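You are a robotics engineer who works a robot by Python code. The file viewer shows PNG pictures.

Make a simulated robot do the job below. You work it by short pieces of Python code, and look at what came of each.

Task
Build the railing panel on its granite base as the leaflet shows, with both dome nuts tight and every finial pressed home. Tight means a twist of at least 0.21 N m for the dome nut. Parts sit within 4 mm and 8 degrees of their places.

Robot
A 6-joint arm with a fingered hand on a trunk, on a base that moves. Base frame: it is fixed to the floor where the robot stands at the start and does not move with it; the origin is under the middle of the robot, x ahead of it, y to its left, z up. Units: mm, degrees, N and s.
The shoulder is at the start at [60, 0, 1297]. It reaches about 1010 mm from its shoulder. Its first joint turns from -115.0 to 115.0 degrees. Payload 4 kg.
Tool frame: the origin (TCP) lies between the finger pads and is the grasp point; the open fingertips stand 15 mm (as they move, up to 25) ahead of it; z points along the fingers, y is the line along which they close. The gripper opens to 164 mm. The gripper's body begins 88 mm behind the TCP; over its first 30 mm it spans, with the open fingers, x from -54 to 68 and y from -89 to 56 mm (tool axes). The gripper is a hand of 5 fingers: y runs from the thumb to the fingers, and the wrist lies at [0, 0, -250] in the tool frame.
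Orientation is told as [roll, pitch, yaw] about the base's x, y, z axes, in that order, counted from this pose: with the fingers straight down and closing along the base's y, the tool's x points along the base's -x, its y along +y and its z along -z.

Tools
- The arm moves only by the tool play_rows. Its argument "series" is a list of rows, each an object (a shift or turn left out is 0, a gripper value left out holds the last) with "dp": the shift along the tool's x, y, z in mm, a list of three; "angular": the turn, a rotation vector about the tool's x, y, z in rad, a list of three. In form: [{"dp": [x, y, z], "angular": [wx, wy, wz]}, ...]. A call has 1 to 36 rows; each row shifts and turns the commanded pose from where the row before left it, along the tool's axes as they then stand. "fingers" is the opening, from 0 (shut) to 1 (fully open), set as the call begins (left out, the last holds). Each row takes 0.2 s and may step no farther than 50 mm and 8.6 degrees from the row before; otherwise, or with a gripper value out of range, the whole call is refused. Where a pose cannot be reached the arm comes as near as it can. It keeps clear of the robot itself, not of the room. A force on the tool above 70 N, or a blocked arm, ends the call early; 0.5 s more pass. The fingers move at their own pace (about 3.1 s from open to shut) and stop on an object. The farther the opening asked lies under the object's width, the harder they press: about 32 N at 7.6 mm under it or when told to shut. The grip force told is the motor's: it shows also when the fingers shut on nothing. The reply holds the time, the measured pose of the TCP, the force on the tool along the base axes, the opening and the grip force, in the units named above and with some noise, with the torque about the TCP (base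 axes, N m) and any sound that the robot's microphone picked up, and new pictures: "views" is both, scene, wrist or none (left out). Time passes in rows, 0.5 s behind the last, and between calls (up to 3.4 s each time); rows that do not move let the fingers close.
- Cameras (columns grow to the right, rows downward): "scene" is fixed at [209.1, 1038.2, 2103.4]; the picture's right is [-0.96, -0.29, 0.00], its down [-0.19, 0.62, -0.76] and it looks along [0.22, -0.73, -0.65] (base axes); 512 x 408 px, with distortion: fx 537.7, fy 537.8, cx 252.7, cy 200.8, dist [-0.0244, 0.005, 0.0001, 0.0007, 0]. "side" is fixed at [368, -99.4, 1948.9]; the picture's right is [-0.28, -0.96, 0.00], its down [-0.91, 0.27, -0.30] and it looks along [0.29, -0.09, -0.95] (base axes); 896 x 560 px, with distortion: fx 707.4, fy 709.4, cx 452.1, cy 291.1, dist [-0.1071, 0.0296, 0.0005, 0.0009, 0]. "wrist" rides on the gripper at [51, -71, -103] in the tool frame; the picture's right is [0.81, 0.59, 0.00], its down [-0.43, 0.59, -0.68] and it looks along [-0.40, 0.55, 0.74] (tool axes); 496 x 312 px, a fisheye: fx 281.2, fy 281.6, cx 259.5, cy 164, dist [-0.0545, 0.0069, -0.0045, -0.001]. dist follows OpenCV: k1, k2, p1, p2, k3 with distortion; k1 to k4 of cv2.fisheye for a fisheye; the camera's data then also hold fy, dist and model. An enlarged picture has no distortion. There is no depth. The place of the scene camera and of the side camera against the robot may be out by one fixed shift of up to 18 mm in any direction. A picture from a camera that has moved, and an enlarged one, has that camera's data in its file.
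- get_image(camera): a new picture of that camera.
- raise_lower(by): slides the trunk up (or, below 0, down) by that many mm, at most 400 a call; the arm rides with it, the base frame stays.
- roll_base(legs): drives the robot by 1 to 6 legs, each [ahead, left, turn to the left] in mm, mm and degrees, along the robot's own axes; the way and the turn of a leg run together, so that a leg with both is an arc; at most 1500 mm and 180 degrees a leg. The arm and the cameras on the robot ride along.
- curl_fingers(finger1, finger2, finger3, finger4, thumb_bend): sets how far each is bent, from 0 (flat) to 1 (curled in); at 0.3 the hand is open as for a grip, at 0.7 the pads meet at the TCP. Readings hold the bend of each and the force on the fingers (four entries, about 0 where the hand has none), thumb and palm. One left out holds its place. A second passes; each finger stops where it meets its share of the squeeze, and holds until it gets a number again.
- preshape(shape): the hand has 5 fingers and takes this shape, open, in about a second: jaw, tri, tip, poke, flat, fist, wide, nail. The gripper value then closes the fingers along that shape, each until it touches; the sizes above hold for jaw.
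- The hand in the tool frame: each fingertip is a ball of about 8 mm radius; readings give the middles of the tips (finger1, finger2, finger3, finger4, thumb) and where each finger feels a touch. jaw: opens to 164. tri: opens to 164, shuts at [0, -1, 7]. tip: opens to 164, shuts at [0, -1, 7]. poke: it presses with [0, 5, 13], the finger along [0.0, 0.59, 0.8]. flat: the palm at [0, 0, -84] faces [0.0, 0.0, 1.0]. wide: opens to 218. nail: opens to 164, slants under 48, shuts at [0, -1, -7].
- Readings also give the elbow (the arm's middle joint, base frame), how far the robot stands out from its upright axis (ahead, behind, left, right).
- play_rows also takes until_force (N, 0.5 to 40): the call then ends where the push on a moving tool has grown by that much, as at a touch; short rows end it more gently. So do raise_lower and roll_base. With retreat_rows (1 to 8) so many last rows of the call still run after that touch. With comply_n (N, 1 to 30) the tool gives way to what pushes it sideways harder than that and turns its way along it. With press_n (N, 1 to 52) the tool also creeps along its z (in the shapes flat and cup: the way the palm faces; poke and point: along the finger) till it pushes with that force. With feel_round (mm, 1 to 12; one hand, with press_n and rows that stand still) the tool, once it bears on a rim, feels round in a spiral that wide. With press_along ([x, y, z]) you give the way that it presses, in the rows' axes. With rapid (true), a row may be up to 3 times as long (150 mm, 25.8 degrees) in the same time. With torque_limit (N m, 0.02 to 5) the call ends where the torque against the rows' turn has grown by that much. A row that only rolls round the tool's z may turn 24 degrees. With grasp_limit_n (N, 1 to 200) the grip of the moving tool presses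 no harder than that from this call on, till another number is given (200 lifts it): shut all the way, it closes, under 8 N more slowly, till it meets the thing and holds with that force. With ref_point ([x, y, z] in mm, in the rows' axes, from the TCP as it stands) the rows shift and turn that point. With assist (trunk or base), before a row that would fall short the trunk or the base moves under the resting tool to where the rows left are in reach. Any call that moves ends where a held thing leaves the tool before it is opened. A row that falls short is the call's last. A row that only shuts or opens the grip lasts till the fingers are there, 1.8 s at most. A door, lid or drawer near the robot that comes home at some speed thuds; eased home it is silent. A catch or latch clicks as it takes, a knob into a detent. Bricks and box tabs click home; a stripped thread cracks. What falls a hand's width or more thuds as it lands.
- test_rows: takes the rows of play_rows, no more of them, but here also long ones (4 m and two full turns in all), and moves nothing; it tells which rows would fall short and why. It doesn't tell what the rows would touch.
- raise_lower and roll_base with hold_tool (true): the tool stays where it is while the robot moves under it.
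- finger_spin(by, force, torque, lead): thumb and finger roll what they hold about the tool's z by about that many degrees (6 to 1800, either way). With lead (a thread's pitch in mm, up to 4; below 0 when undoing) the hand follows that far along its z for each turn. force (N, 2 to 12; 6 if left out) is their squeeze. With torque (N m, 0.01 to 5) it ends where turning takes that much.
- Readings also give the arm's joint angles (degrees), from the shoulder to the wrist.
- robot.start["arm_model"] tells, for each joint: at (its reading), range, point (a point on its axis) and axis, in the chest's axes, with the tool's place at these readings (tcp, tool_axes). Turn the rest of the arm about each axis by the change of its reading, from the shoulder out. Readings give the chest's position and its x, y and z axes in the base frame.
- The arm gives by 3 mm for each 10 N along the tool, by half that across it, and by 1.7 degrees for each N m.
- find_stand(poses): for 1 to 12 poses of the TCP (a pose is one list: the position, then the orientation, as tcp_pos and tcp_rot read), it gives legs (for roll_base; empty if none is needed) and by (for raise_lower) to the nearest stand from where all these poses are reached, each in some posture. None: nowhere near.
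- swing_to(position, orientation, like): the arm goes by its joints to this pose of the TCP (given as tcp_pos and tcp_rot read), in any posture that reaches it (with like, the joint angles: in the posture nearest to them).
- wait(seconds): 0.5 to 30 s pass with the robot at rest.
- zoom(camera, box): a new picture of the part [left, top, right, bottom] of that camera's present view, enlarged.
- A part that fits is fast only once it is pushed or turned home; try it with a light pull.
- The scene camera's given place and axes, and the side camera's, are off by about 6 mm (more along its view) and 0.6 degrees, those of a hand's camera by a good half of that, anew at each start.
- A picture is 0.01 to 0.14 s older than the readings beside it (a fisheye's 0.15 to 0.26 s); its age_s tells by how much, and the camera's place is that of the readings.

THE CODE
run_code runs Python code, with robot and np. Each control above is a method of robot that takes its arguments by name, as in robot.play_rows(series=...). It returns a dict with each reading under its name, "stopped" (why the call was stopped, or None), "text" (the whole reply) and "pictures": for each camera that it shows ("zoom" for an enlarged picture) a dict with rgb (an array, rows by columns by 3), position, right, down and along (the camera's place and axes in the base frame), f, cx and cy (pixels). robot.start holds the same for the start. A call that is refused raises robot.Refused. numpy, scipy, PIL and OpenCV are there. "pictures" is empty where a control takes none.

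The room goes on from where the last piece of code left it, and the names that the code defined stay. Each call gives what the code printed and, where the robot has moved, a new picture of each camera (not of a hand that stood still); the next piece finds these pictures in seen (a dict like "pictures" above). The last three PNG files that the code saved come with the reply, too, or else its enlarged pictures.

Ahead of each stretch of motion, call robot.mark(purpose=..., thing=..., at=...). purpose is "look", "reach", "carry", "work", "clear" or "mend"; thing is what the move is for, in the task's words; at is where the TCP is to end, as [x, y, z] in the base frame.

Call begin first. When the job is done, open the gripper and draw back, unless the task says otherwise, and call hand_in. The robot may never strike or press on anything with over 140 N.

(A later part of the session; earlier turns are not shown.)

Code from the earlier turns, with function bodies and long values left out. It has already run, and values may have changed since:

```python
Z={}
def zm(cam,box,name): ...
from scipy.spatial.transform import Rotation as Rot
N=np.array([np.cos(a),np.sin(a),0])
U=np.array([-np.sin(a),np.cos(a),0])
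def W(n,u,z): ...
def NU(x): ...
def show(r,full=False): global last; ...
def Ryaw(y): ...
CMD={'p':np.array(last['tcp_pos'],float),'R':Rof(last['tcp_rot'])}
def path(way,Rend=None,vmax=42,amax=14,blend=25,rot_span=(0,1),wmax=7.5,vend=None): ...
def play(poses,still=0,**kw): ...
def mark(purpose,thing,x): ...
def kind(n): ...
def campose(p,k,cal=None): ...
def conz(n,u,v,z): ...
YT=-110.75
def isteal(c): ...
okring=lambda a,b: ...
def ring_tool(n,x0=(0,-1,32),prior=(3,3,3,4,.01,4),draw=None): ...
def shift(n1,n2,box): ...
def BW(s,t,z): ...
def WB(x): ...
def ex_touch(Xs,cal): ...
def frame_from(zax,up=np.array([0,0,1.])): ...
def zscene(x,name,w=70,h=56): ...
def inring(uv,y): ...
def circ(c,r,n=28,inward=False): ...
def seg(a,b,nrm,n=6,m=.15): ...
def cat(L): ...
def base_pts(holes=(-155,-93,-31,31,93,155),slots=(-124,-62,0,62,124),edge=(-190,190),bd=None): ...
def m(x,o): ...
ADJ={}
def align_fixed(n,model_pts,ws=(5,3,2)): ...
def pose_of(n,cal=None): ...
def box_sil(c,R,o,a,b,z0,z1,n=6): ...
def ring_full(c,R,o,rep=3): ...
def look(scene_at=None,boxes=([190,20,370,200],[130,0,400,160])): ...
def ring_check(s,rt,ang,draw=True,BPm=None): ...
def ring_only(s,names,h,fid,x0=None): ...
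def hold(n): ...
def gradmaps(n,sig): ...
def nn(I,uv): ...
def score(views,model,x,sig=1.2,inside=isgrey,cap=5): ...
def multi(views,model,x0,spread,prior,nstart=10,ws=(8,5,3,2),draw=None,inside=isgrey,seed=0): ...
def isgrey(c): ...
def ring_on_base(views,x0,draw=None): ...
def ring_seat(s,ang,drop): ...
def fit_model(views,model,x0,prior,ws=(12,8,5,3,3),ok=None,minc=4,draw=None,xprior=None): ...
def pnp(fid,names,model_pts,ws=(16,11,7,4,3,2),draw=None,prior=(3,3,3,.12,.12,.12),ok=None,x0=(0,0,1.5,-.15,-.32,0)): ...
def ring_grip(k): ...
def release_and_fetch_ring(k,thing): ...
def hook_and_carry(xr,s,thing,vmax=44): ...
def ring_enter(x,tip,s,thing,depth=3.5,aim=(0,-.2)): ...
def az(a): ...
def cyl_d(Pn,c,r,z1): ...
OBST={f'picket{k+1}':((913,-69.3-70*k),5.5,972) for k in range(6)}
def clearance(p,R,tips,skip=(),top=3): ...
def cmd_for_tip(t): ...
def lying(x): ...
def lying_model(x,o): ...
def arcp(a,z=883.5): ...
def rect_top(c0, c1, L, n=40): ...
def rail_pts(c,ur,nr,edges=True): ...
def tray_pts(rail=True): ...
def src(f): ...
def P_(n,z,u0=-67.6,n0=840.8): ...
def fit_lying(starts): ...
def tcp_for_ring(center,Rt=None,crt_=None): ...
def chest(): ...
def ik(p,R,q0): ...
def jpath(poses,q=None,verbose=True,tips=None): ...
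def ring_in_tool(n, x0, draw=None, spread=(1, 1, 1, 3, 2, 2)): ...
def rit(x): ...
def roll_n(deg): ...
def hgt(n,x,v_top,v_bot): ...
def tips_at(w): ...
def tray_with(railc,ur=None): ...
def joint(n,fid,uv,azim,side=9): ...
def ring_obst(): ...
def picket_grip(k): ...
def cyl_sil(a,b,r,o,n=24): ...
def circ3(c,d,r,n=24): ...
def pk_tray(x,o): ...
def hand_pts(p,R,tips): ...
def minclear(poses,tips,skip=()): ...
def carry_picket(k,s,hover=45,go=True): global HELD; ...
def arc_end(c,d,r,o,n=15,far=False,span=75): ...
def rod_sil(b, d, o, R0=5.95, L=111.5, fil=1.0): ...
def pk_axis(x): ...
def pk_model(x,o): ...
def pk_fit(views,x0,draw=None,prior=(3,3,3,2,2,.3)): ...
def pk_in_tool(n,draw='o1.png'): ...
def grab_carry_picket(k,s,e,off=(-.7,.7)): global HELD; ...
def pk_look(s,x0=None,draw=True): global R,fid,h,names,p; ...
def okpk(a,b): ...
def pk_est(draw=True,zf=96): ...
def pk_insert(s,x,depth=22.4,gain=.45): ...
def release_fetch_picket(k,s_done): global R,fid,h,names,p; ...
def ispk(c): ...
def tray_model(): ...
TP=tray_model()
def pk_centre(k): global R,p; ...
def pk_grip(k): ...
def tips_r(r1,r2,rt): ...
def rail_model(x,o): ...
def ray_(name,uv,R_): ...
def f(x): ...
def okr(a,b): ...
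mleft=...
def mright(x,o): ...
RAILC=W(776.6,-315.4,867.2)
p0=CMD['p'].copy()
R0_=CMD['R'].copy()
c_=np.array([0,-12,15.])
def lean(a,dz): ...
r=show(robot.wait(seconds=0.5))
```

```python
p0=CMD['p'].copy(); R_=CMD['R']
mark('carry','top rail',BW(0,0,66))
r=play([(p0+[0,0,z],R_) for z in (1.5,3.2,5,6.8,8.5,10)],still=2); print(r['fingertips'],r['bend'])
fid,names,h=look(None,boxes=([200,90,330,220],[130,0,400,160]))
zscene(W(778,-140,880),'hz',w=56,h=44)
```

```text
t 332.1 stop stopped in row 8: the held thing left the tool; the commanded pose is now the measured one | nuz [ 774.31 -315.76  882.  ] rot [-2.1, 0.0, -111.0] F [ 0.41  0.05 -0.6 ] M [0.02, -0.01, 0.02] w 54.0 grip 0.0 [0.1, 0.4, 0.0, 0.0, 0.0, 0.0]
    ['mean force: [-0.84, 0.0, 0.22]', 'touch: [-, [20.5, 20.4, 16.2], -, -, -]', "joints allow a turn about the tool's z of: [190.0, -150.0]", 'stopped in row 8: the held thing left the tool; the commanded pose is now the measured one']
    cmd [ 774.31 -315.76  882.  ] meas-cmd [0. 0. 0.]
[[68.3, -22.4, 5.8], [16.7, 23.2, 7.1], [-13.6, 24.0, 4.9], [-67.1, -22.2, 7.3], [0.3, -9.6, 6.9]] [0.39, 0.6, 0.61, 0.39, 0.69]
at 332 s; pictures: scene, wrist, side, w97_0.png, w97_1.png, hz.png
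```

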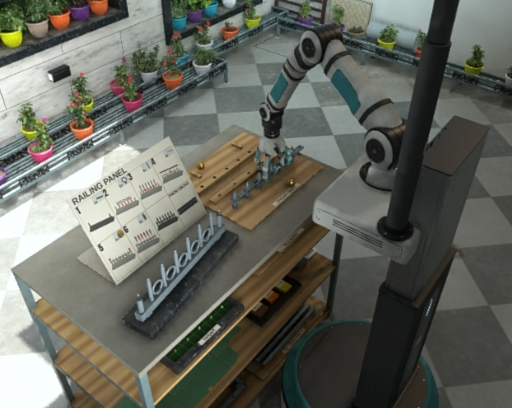

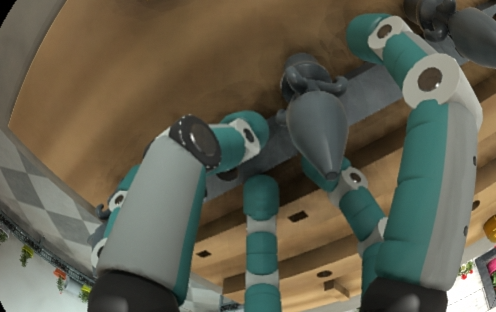

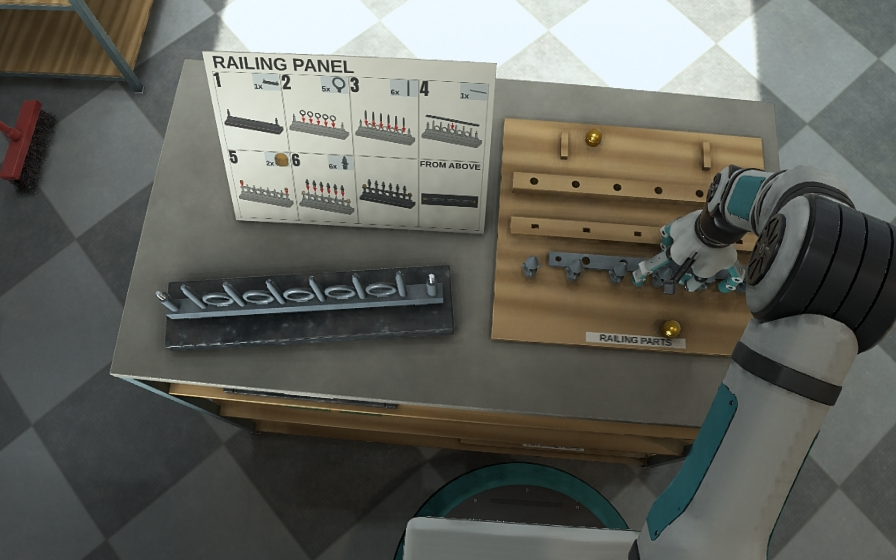

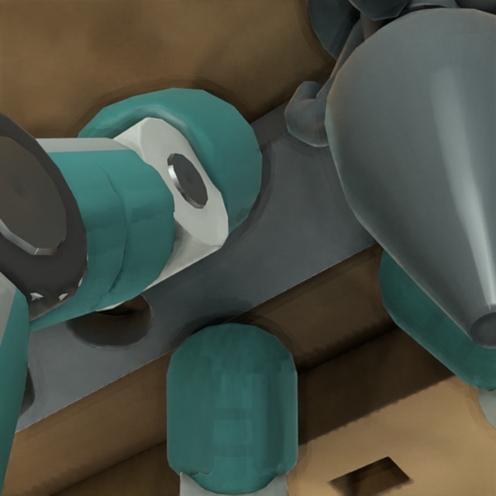

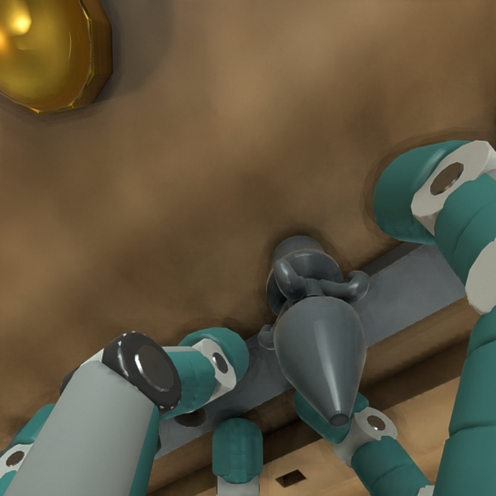

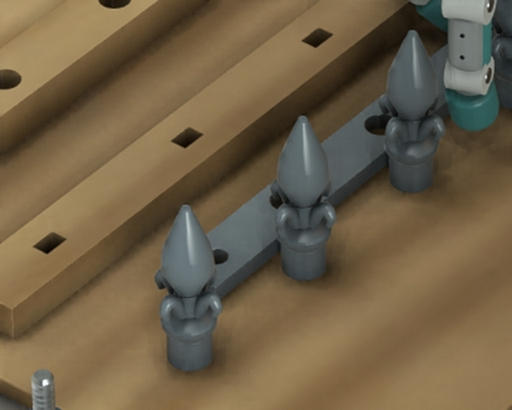

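```python
print([ (j['range']) for j in robot.start['arm_model']['joints']] if 'joints' in robot.start['arm_model'] else robot.start['arm_model'])
p0=CMD['p'].copy()
tp=np.array(last['fingertips'])
mark('mend','top rail',W(738,-439,879))
ps=path([p0+[0,0,80]],Ryaw(YT),vmax=24,amax=7,rot_span=(.1,1))
print(len(ps),minclear(ps,tp), [clearance(a,b,tp,top=1) for a,b in ps])
```

```text
{'at': [65.51, 10.84, 0.0, 119.04, -0.01, 50.12, -155.51], 'range': [[-112.0, 112.0], [-18.0, 155.0], [0.0, 0.0], [2.0, 147.0], [-164.0, 164.0], [-81.0, 81.0], [-172.0, 172.0]], 'point': [[59.7, 0.5, -99.7], [59.7, 0.6, 0.3], [67.9, -17.5, 104.3], [102.9, -94.5, 339.5], [154.5, -207.5, 286.6], [242.0, -399.6, 110.4], [242.0, -399.6, 40.4]], 'axis': [[0.0003, -0.0005, -1.0], [0.91, 0.4146, 0.0], [0.0, 0.0, 0.0], [0.91, 0.4146, 0.0], [0.3183, -0.6986, -0.6408], [0.91, 0.4146, -0.0001], [0.0002, -0.0005, -1.0]], 'slides': [False, False, False, False, False, False, False], 'tcp': [242.0, -399.7, -139.6], 'tool_axes': [[-1.0, -0.0001, -0.0002], [-0.0001, 1.0, -0.0005], [0.0002, -0.0005, -1.0]]}
7 (5.0, 'fin6a', 0) [[('fin6a', 5.0)], [('fin4a', 6.8)], [('fin4a', 9.5)], [('fin4b', 13.4)], [('fin4c', 20.5)], [('fin4d', 25.4)], [('fin4d', 27.8)]]
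at 332 s; pictures: none, as the robot has not moved
```

```python
r=play(ps); 
fid,names,h=look(W(775,-440,880),boxes=([215,20,345,150],[130,0,400,160],[130,80,260,210]))
zm('side',[520,230,820,330],'sd_rail')
align_fixed('sd_rail',TP)
x,i=fit_model(['sd_rail'],mleft,[780,-315,0],[4,2,1.5],ws=(8,5,3,2),ok=okr,draw=['o1.png']); print(x,i)
align_fixed(h,TP)
x2,i=fit_model([h],mright,x,[4,2,.05],ws=(14,8,5,3,2),ok=okr,draw=['o2.png']); print(x2,i)
```

```text
t 334.0 stop None | nuz [ 774.88 -314.15  962.3 ] rot [0.2, 0.0, -111.1] F [ 0.2  -0.25  0.4 ] M [-0.02, -0.02, -0.01] w 54.0 grip 0.1 [0.0, 0.0, 0.0, 0.1, 0.0, 0.0]
    ["joints allow a turn about the tool's z of: [190.0, -150.0]"]
    cmd [ 774.31 -315.76  962.  ] meas-cmd [0.57 1.6  0.3 ]
sd_rail shift [0.52 1.12] [318] 0.15
[ 780.96 -315.79   -0.1 ] {'n': [68], 'med': 0.17, 'sd': array([0.29, 0.2 , 0.11])}
h98 shift [1.15 0.9 ] [44] 0.34
[ 780.49 -314.78   -0.09] {'n': [61], 'med': 0.25, 'sd': array([0.24, 0.26, 0.05])}
at 334 s; pictures: scene, wrist, side, sd_rail.png, o1.png, o2.png
```

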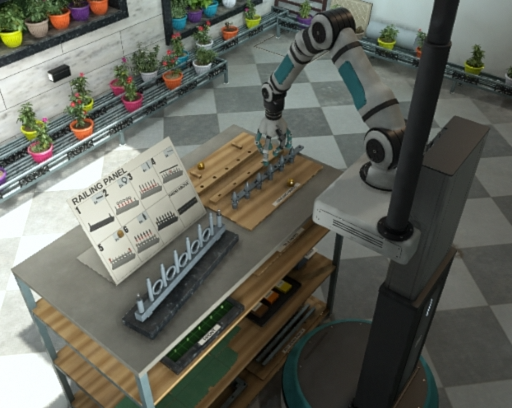

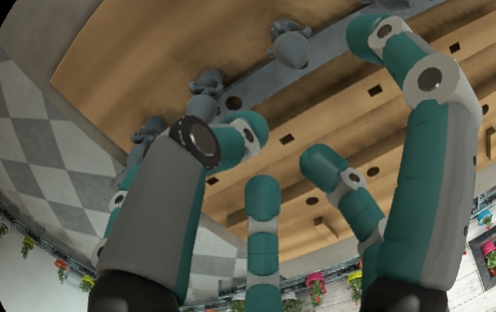

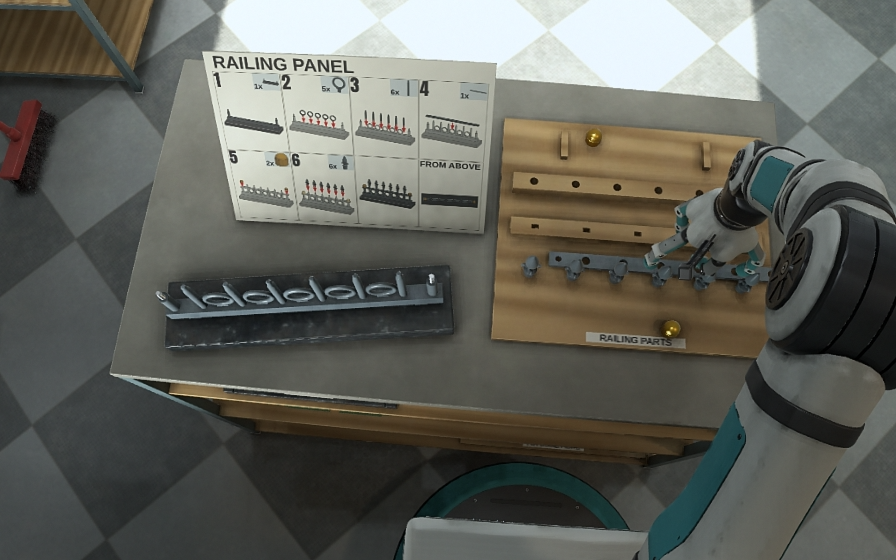

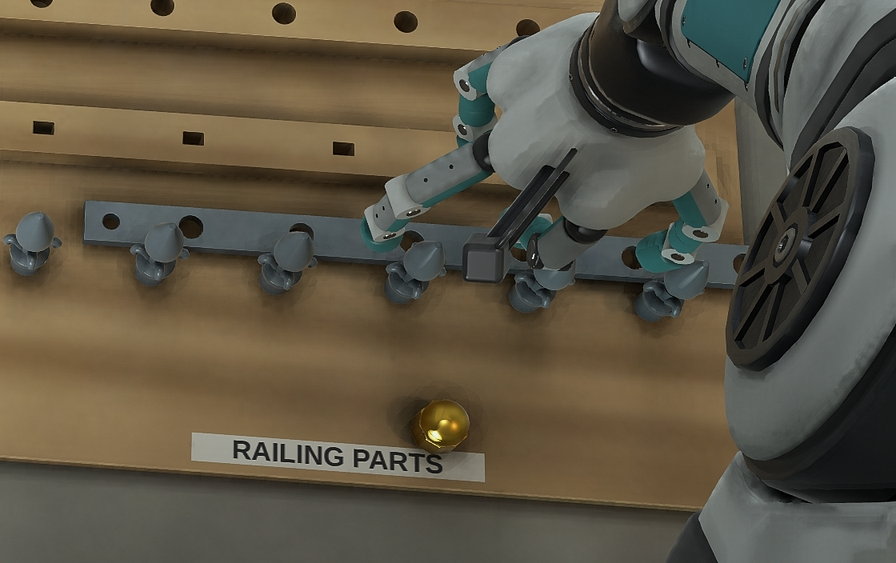

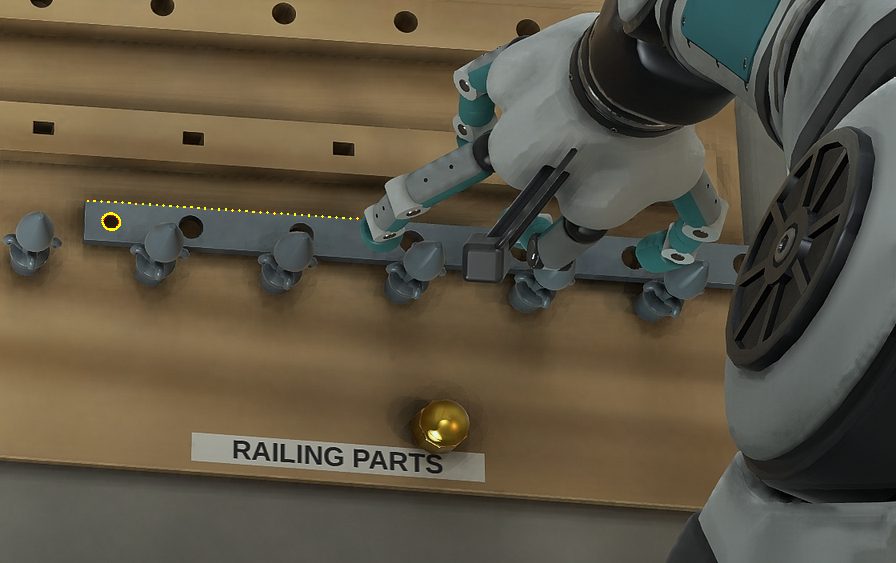

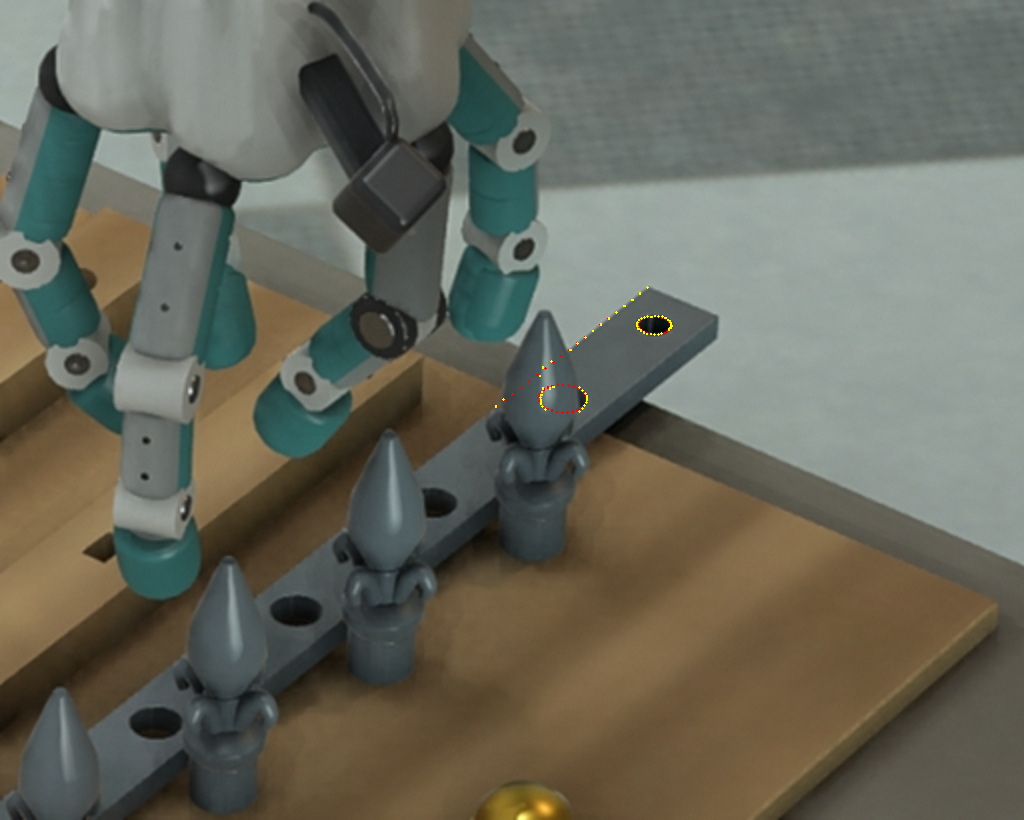

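```python
RAILC=W(780.7,-315.3,867.2); a=np.radians(-.1); URC=np.cos(a)*U-np.sin(a)*N; NRC=np.cross(URC,[0,0,1.]); TPR=tray_with(RAILC,URC)
OBST['nutN']=((673.8,-294.5),13,885)
def drag_pose(com,yaw,z=879.0):
    a=np.radians(yaw); ur=np.cos(a)*U-np.sin(a)*N; nr=np.cross(ur,[0,0,1.]); q=W(com[0],com[1],z)-124*ur-42.8*nr; return q,Ryaw(YT+yaw)
TD=np.array([[68.3,-22.4,5.8],[31,42.6,6.7],[-31,42.6,6.7],[-67.1,-22.2,7.3],[0,-23.5,7]])
q0,Rq=drag_pose((780.7,-315.3),-.1)
print('down',minclear([(q0+[0,0,z],Rq) for z in range(0,84,4)],TD))
print('drag',minclear([drag_pose((786,u),0) for u in range(-315,20,5)],TD), clearance(*drag_pose((780.5,16),2),TD))
off=W(-.6,-1.2,0)  # commanded minus true, from the last readings
r=show(robot.curl_fingers(finger2=0.489,finger3=0.489,thumb_bend=0.63)); print(r['fingertips'])
ps=path([q0+off+[0,0,80],q0+off+[0,0,16]],Rq,vmax=32,amax=9,vend=5,blend=22)
mc=minclear(ps,TD); print(len(ps),mc)
if mc[0]>1:
    r=play(ps,still=1); print(r['fingertips'])
    fid,names,h=look(W(775,-440,880),boxes=([220,90,350,220],[130,0,400,160]))
    p,R=pnp(fid,names,TPR,x0=(0,0,1,0,0,0),prior=(2,2,2,.2,.2,.2),draw=['o1.png','o2.png'])
    print('tool',NU(p),'holes in tool',R.T@(RAILC-93*URC-p),R.T@(RAILC-155*URC-p))
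```

```text
down (0.7, 'fin6a', 0)
drag (2.5, 'fin2a', 66) [('fin1a', 1.3), ('fin2a', 2.4), ('fin1b', 5.8)]
t 335.0 stop None | nuz [ 774.91 -314.25  962.1 ] rot [0.1, 0.0, -111.1] F [0.02 0.22 0.3 ] M [0.03, 0.0, -0.02] w 53.1 grip 0.0 [0.0, 0.1, 0.0, 0.0, 0.1, 0.0]
    ['mean force: [-0.02, 0.21, 0.04]']
[[68.3, -22.4, 5.8], [30.4, 41.9, 5.6], [-31.3, 42.0, 6.3], [-67.1, -22.2, 7.3], [0.1, -21.6, 7.0]]
11 (-0.3, 'fin6a', 9)
at 335 s; pictures: scene, wrist, side
```

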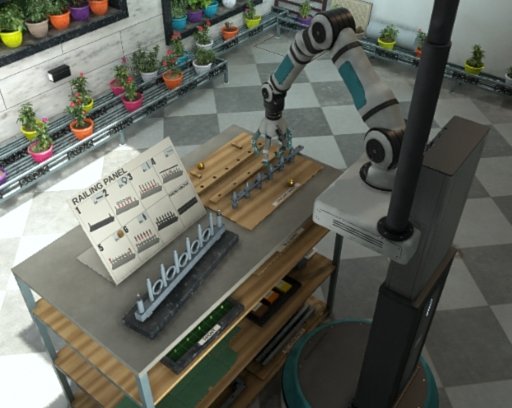

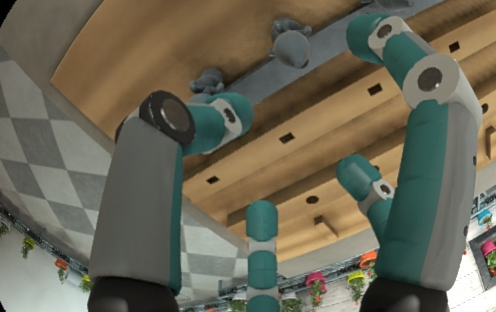

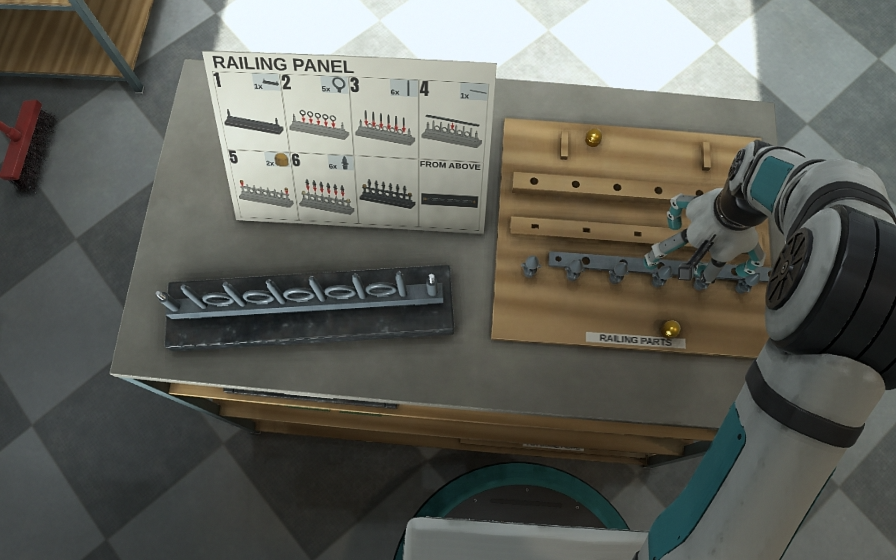

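```python
FIN=[np.array(v) for v in ((758.3,-69.9),(758,-139.9),(757,-209.9),(756.3,-279.9),(756,-349.9),(755.7,-419.9))]
SPH={}
def set_finials():
    for k in list(OBST):
        if k.startswith('fin'): OBST.pop(k)
    SPH.clear()
    for k,c in enumerate(FIN):
        if c is None: continue
        OBST[f'fin{k+1}a']=(tuple(c),11.3,918); OBST[f'fin{k+1}c']=(tuple(c),7,926); OBST[f'fin{k+1}d']=(tuple(c),3,933.5)
        for j,d in enumerate(((1,0),(0,1),(-1,0),(0,-1))): SPH[f'fin{k+1}s{j}']=(np.r_[c+11*np.array(d),891],5.5)
set_finials()
_clear0=clearance
def clearance(p,R,tips,skip=(),top=3):
    out=dict(_clear0(p,R,tips,skip,top=6)); Pw,rr=hand_pts(p,R,tips); Pn=np.array([NU(q) for q in Pw])
    for k,(c,r_) in SPH.items():
        if k[:4] not in skip: out[k]=round(float((np.linalg.norm(Pn-c,axis=1)-rr-r_).min()),1)
    return sorted(out.items(),key=lambda t:t[1])[:top]
print('drag',minclear([drag_pose((789,u),0) for u in range(-315,20,5)],TD), clearance(*drag_pose((780.5,16),2.5),TD))
ps=path([q0+off+6*N+[0,0,80],q0+off+6*N+[0,0,26],q0+off+3*N+[0,0,8]],Rq,vmax=32,amax=9,vend=5,blend=[22,8])
mc=minclear(ps,TD); print(len(ps),mc)
if mc[0]>1.5:
    r=play(ps,still=1); print(r['fingertips'])
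    fid,names,h=look(W(775,-440,880),boxes=([220,90,350,220],[130,0,400,160]))
    p,R=pnp(fid,names,TPR,x0=(0,0,1,0,0,0),prior=(2,2,2,.2,.2,.2),draw=['o1.png','o2.png'])
    print('tool',NU(p),'holes in tool',R.T@(RAILC-93*URC-p),R.T@(RAILC-155*URC-p))
```

```text
drag (8.0, 'fin5s2', 3) [('fin1a', 6.3), ('fin1s0', 7.2), ('fin2a', 8.2)]
11 (5.7, 'fin6s0', 8)
t 337.8 stop None | nuz [ 740.7  -439.81  888.1 ] rot [0.4, -0.1, -111.1] F [-0.82 -0.09 -0.5 ] M [-0.01, 0.0, 0.03] w 53.1 grip 0.0 [0.1, 0.1, 0.1, 0.0, 0.2, 0.0]
    ["joints allow a turn about the tool's z of: [200.0, -140.0]"]
    cmd [ 740.08 -440.43  887.  ] meas-cmd [0.62 0.61 1.1 ]
[[68.3, -22.4, 5.8], [31.0, 42.4, 6.5], [-31.3, 42.0, 6.3], [-67.1, -22.2, 7.3], [0.1, -21.6, 7.0]]
f99 pnp d [-1.43 -0.53  0.4 ] [-0.    0.03  0.01] [37, 81] 0.23 [0.2  0.17 0.29]
tool [ 738.8  -440.17  888.74] holes in tool [32.28 41.34 21.69] [-29.71  41.76  21.86]
at 338 s; pictures: scene, wrist, side, h99.png, o1.png, o2.png
```

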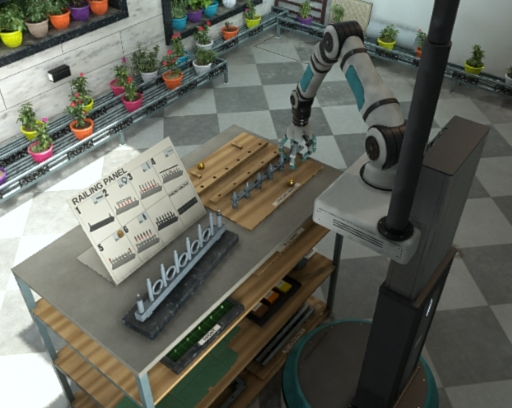

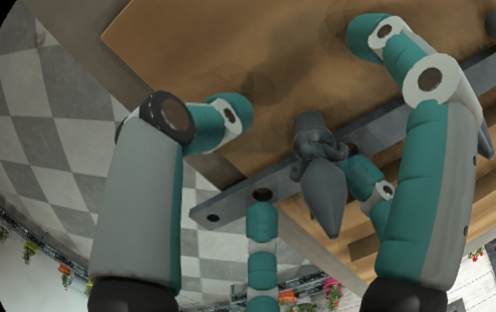

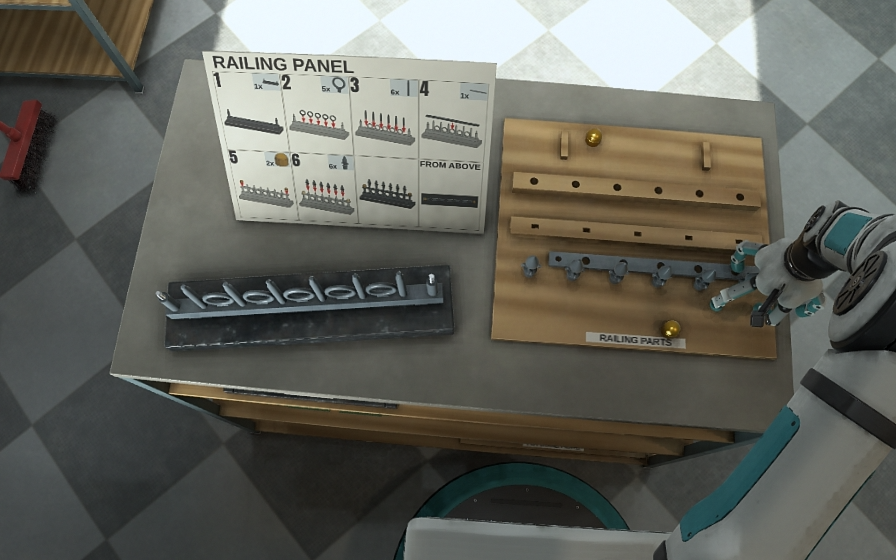

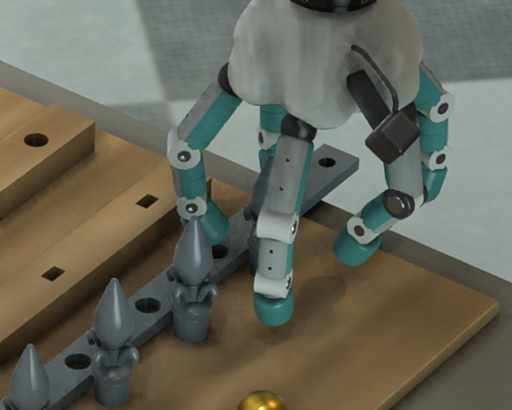

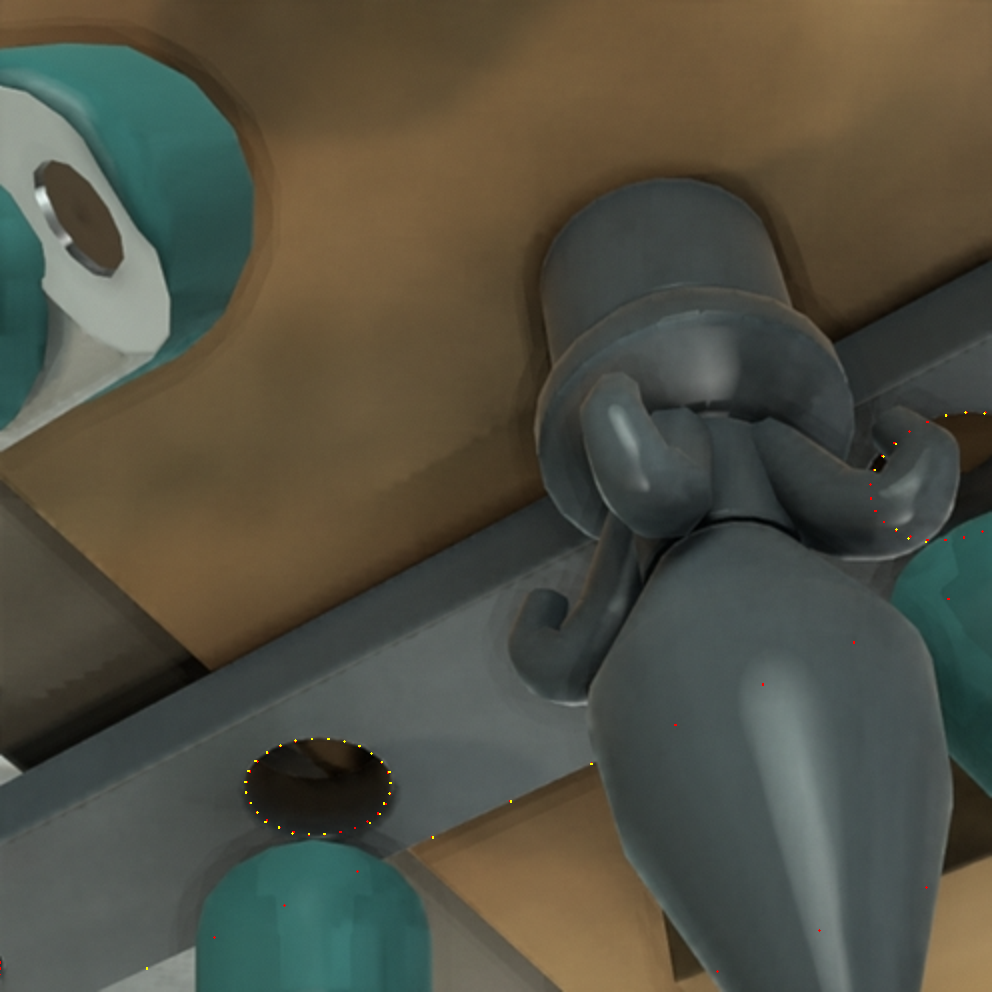

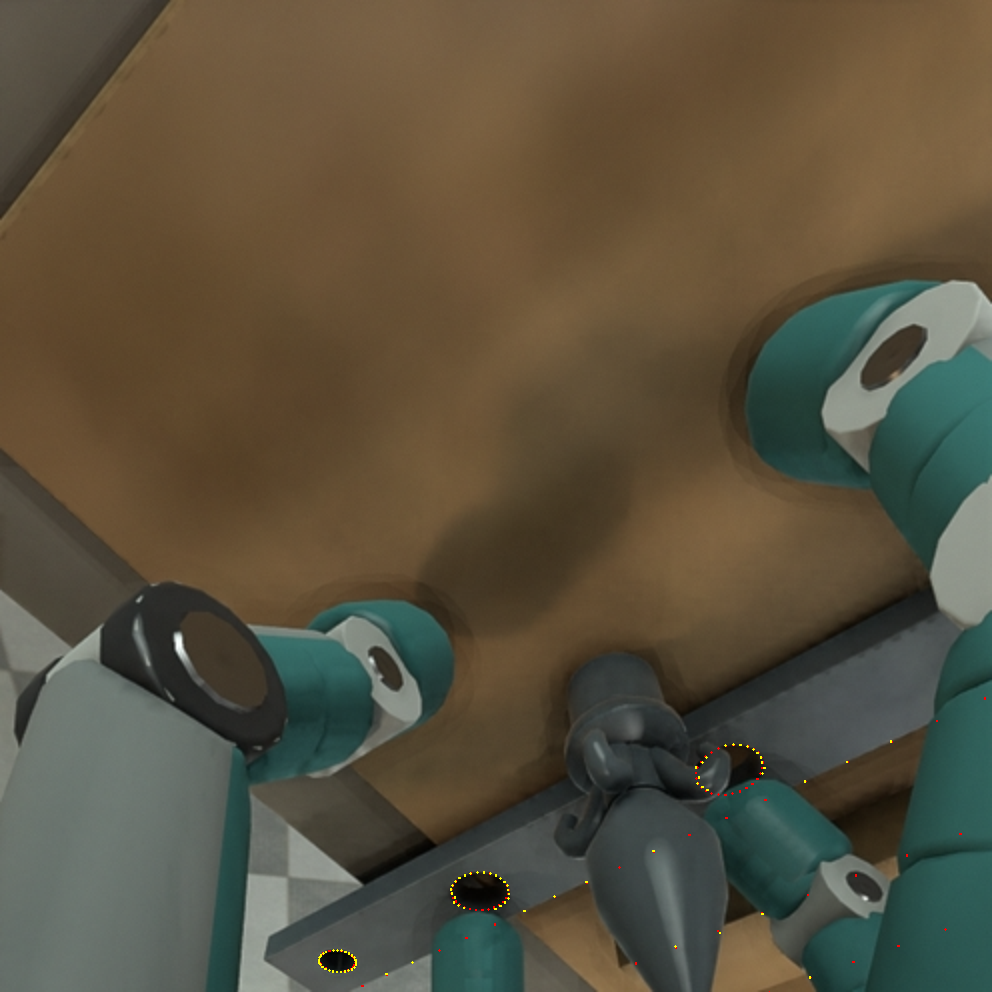

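```python
d=R@np.array([1.6,-1.2,0]); d[2]=0; p0=CMD['p'].copy(); R_=CMD['R']
r=play([(p0+f*d+[0,0,-z],R_) for f,z in ((.6,2.5),(1,6),(1,9.5),(1,12),(1,13.5))],still=1); print(r['fingertips'])
fid,names,h=look(None,boxes=([220,90,350,220],[130,0,400,160]))
```

```text
t 339.2 stop None | nuz [ 740.01 -439.96  877.  ] rot [1.0, -0.1, -111.1] F [-4.2  -0.19 10.6 ] M [-0.1, -0.46, 0.1] w 53.1 grip 7.3 [0.0, 8.7, 5.9, 0.0, 0.1, 0.0]
    ['touch: [-, [31.5, 46.5, 10.8], [-33.2, 45.8, 12.0], -, -]', "joints allow a turn about the tool's z of: [200.0, -140.0]"]
    cmd [ 738.9  -438.82  873.5 ] meas-cmd [ 1.12 -1.15  3.5 ]
[[68.3, -22.4, 5.8], [29.9, 42.0, 7.4], [-31.2, 42.0, 6.4], [-67.1, -22.2, 7.3], [0.1, -21.6, 7.0]]
at 339 s; pictures: scene, wrist, side, w100_0.png, w100_1.png
```

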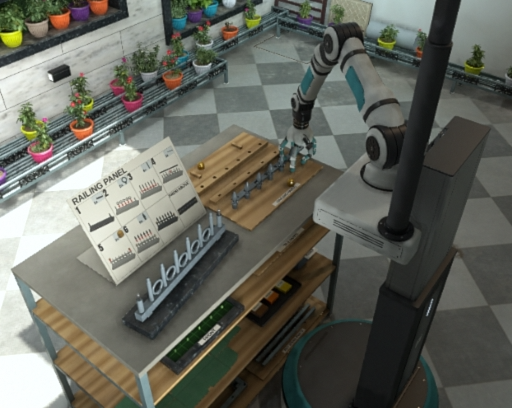

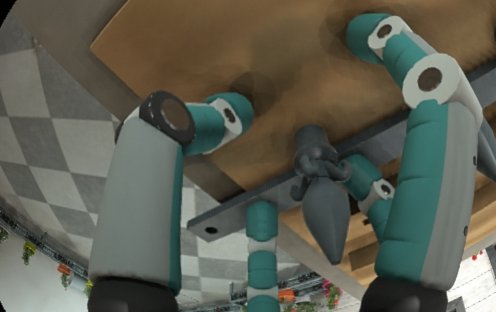

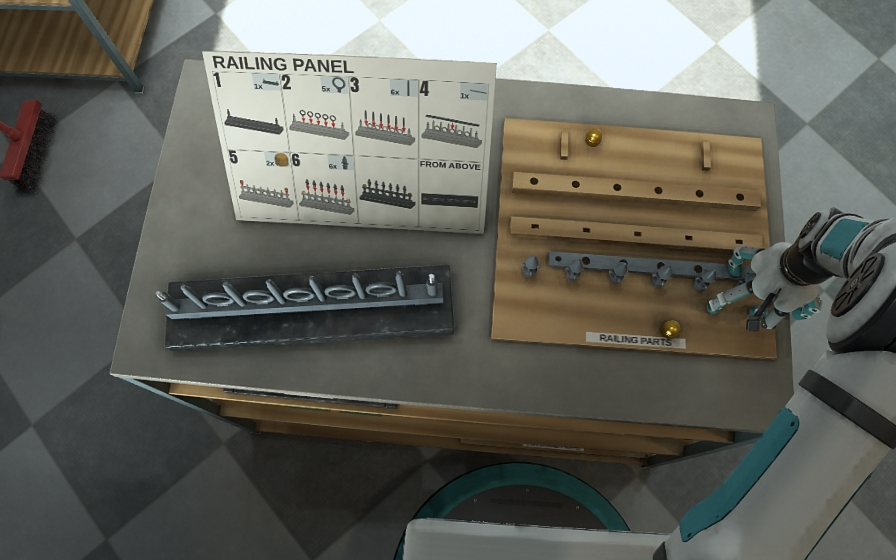

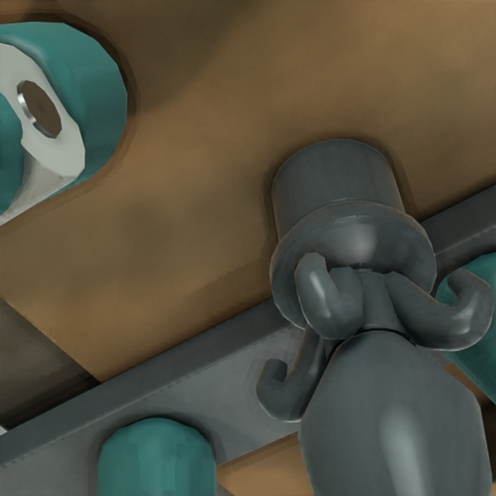

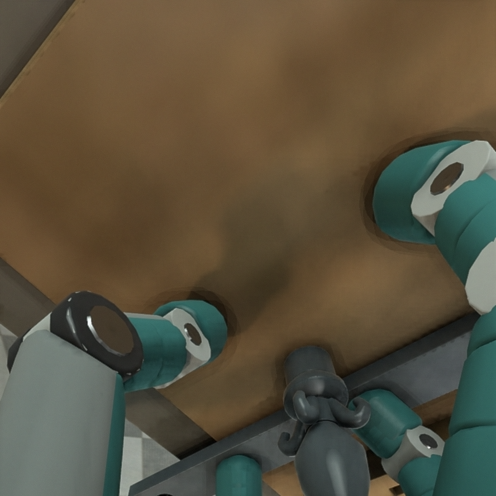

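```python
p0=CMD['p'].copy(); R0_=CMD['R'].copy(); mid_t=np.array([0,42.3,7.]); m0=p0+R0_@mid_t
def dpose(dn,du,yaw,lean):
    R_=Rot.from_euler('z',yaw,degrees=True).as_matrix()@R0_@Rot.from_euler('x',lean,degrees=True).as_matrix()
    return (m0+dn*N+du*U-R_@mid_t,R_)
Ltot=329.5
v=np.r_[1.5,4,7,10,[13]*21,11,9,7,4.5,2.5]; v=v*Ltot/v.sum(); du=np.cumsum(v)
dn=np.interp(du,[0,1.5,5.5,12,22,270,Ltot],[0,1.5,4,6.5,7.5,7.5,5.2]); yw=np.interp(du,[0,215,Ltot],[0,.1,2.6]); le=np.interp(du,[0,22],[0,2.5])
ps=[dpose(*a) for a in zip(dn,du,yw,le)]; print(len(ps),minclear([(a+[0,0,3.5],b) for a,b in ps],TD))
mark('work','top rail',ps[-1][0])
r=play(ps,press_n=9); print(r['fingertips'])
zm('side',[380,220,640,340],'sd_rail'); zscene(W(770,20,870),'hz',w=80,h=64)
fid,names,h=look(None,boxes=([220,90,350,220],[130,0,400,160]))
```

```text
30 (7.2, 'fin3s2', 25)
t 346.1 stop stopped in row 30: the held thing left the tool; the commanded pose is now the measured one | nuz [ 747.62 -112.02  884.1 ] rot [-1.1, -0.6, -108.8] F [-0.48  0.14  1.1 ] M [-0.05, -0.01, 0.0] w 53.1 grip 0.2 [0.0, 0.1, 0.7, 0.0, 0.1, 0.0]
    ['touch: [-, -, [-24.1, 58.7, 16.0], -, -]', "joints allow a turn about the tool's z of: [170.0, -170.0]", 'stopped in row 30: the held thing left the tool; the commanded pose is now the measured one']
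    cmd [ 747.62 -112.02  884.1 ] meas-cmd [0. 0. 0.]
[[68.3, -22.4, 5.8], [32.0, 44.2, 6.0], [-19.6, 58.3, 6.5], [-67.1, -22.2, 7.3], [0.1, -21.6, 7.0]]
at 346 s; pictures: scene, wrist, side, hz.png, w101_0.png, w101_1.png
```

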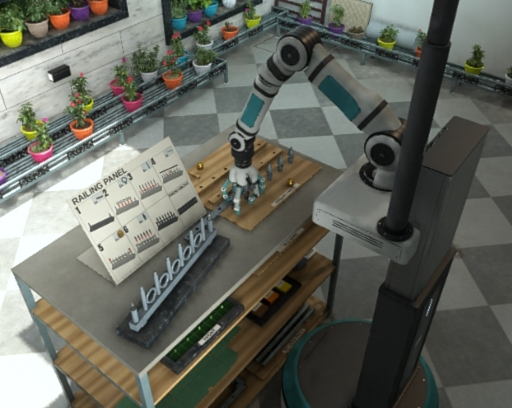

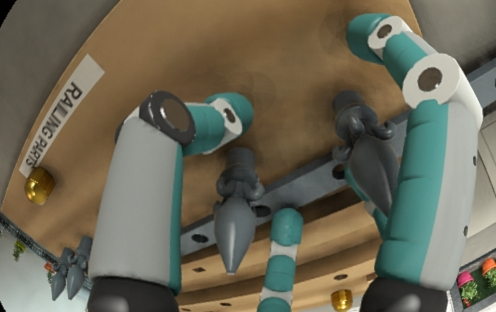

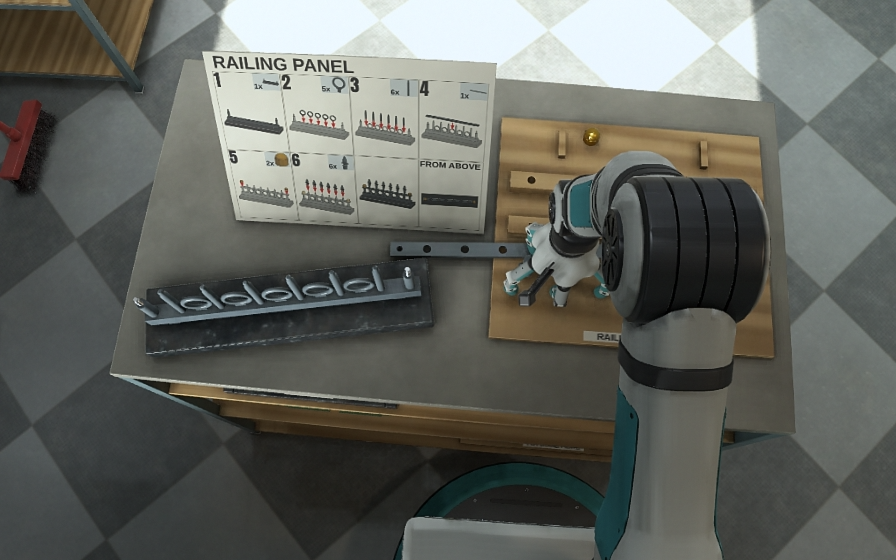

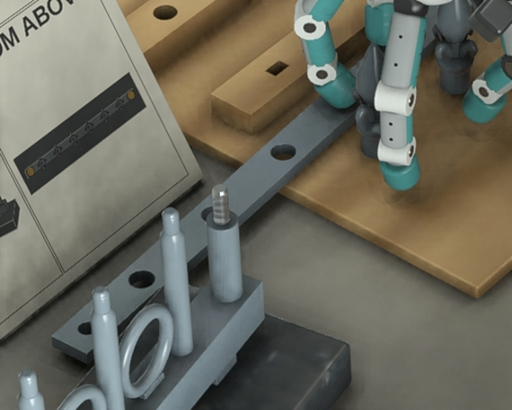

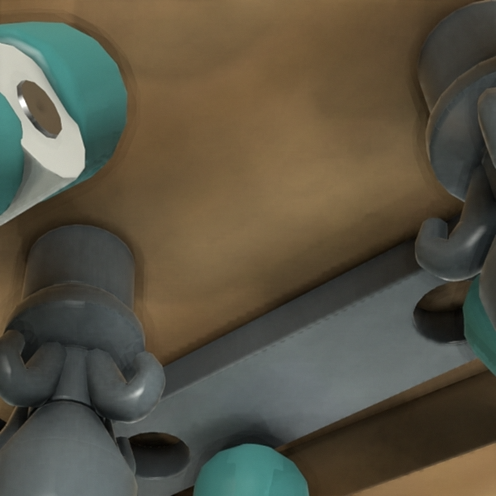

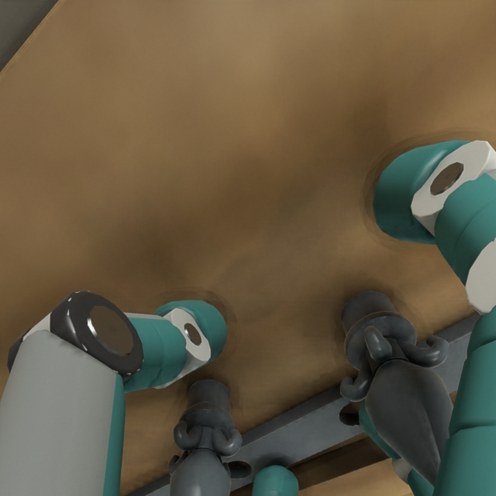

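```python
print(last['text'])
zm('side',[120,230,460,380],'sd_base'); zm('side',[380,220,640,340],'sd_rail')
zscene(BW(30,0,20),'hb2',w=150,h=120)
```

```text
time_s: 346.1
tcp_pos: [660.4, -367.9, 884.1]
tcp_rot: [-1.1, -0.6, -108.8]
wrist_force: [-0.4, 0.3, 1.1]
moment: [-0.05, -0.01, 0.0]
width: 53.1
finger_force: 0.2
shape: fingers
bend: [0.39, 0.48, 0.45, 0.39, 0.63]
finger forces: [0.0, 0.1, 0.7, 0.0, 0.1, 0.0]
fingertips: [[68.3, -22.4, 5.8], [32.0, 44.2, 6.0], [-19.6, 58.3, 6.5], [-67.1, -22.2, 7.3], [0.1, -21.6, 7.0]]
touch: [-, -, [-24.1, 58.7, 16.0], -, -]
joint angles: [-3.5, 50.3, 0.0, 106.6, -1.4, 24.0, 3.2]
elbow: [478.1, -307.3, 1490.6]
joints allow a turn about the tool's z of: [170.0, -170.0]
trunk travel left (down, up): [-825.0, 165.0]
robot x, y, heading: [137.2, -201.1, -20.7]
stands out: [628.0, 337.0, 313.0, 308.0]
chest position: [141.4, -202.2, 1297.3]
chest axes: [[0.9369, -0.3496, -0.0018], [0.3496, 0.9369, -0.001], [0.0021, 0.0003, 1.0]]
stopped in row 30: the held thing left the tool; the commanded pose is now the measured one
at 346 s; pictures: sd_base.png, sd_rail.png, hb2.png
```

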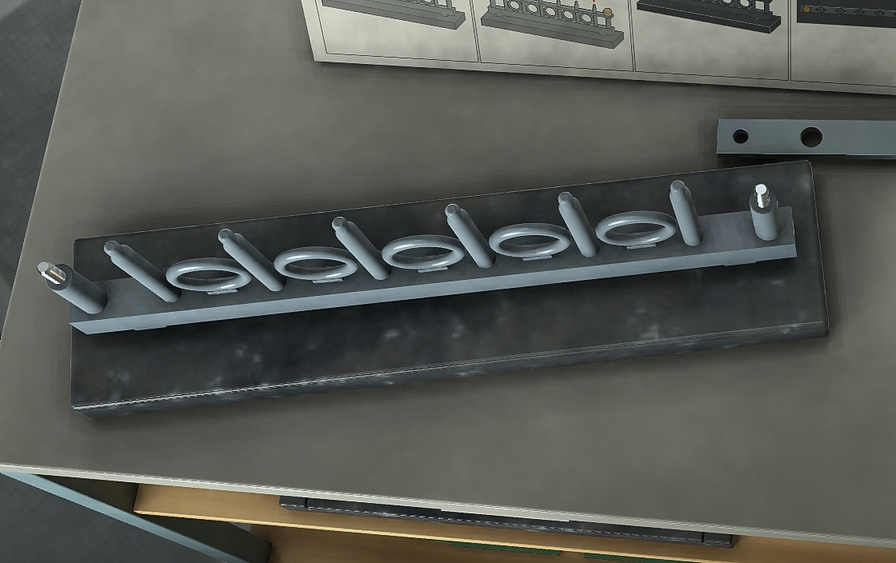

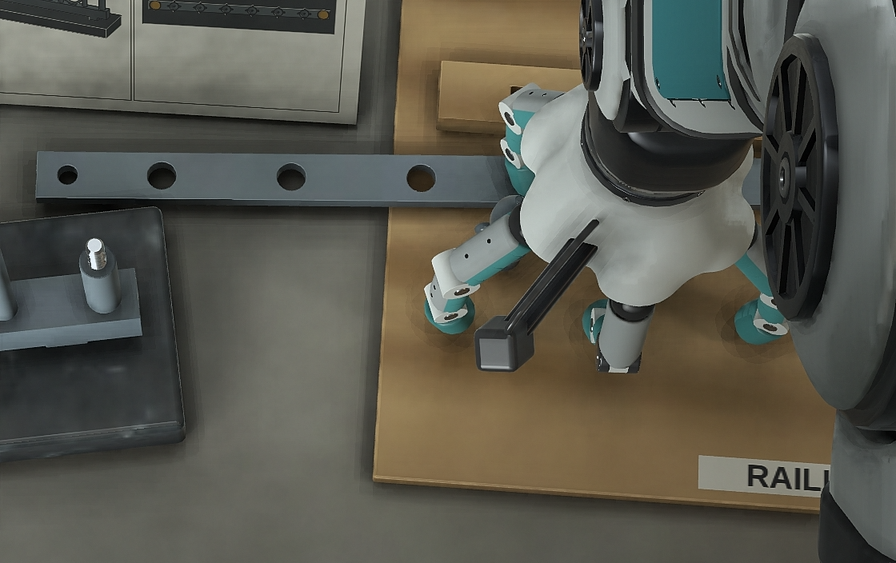

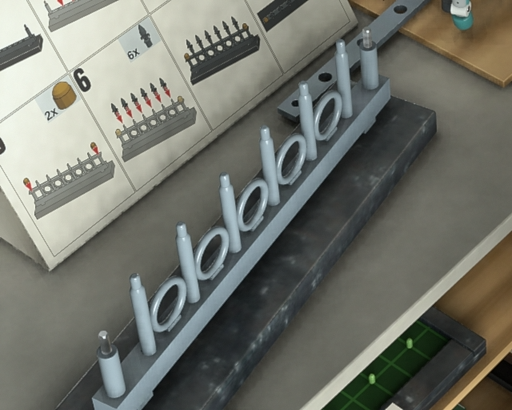

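```python
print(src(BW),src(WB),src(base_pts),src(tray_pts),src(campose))
def setadj(n,sh):
    o,R_=campose(Z[n],kind(n)); ADJ[n]=(o+R_@np.array([sh[0],sh[1],0]),R_)
for n in ('sd_base','sd_rail'): setadj(n,(0.38,0.67))
setadj('hb2',(.38,0)); setadj('hz',(.38,0))
def moved(model,c,x):
    Rz=Rot.from_euler('z',x[2],degrees=True).as_matrix(); P,Nn=model
    return (P-c)@Rz.T+c+x[0]*N+x[1]*U, Nn@Rz.T
print('corners',[NU(conz('sd_base',u,v,878.5)) for u,v in ((809,160),(828,321),(74,239),(72,407))])
print('old corners',[NU(BW(s,t,-38.5)) for s,t in ((-229,53.5),(-229,-53.5),(229,53.5),(229,-53.5))])
print('rail holes',[NU(conz('sd_rail',u,v,867.2)) for u,v in ((67,175),(161,175),(290,176.5),(421,178))])
print('tray corner',NU(conz('sd_rail',373,479,859.7)),'block corner',NU(conz('sd_rail',440,124,875.2)),NU(conz('sd_rail',442,61,875.2)))
print('leaflet corner',NU(conz('sd_rail',356,123,852)))
```

```text
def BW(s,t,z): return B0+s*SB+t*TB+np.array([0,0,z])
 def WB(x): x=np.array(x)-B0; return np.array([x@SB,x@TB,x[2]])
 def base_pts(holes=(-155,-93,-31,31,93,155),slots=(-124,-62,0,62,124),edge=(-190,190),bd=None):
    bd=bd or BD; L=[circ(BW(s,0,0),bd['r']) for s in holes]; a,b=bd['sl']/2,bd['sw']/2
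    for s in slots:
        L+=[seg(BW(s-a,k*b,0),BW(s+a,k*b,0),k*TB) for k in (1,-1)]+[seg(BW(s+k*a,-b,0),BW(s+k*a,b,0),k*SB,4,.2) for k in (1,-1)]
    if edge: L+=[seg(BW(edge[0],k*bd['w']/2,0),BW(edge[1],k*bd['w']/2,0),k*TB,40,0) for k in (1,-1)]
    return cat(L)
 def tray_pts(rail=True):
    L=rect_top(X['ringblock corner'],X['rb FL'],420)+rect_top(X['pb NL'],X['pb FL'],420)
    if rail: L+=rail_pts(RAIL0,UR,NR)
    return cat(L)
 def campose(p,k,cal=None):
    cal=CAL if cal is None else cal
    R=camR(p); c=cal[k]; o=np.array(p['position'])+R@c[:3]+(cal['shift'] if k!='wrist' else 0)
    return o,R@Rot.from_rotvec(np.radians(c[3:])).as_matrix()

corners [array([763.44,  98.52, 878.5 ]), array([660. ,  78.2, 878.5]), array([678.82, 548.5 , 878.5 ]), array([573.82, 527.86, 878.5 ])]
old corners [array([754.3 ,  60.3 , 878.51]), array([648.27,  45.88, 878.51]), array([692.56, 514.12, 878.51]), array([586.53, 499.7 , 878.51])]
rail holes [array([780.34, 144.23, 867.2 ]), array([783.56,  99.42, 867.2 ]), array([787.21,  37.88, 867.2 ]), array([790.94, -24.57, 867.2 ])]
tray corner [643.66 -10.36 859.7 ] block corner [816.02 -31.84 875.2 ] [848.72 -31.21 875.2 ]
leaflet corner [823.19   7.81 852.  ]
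at 346 s; pictures: none, as the robot has not moved
```

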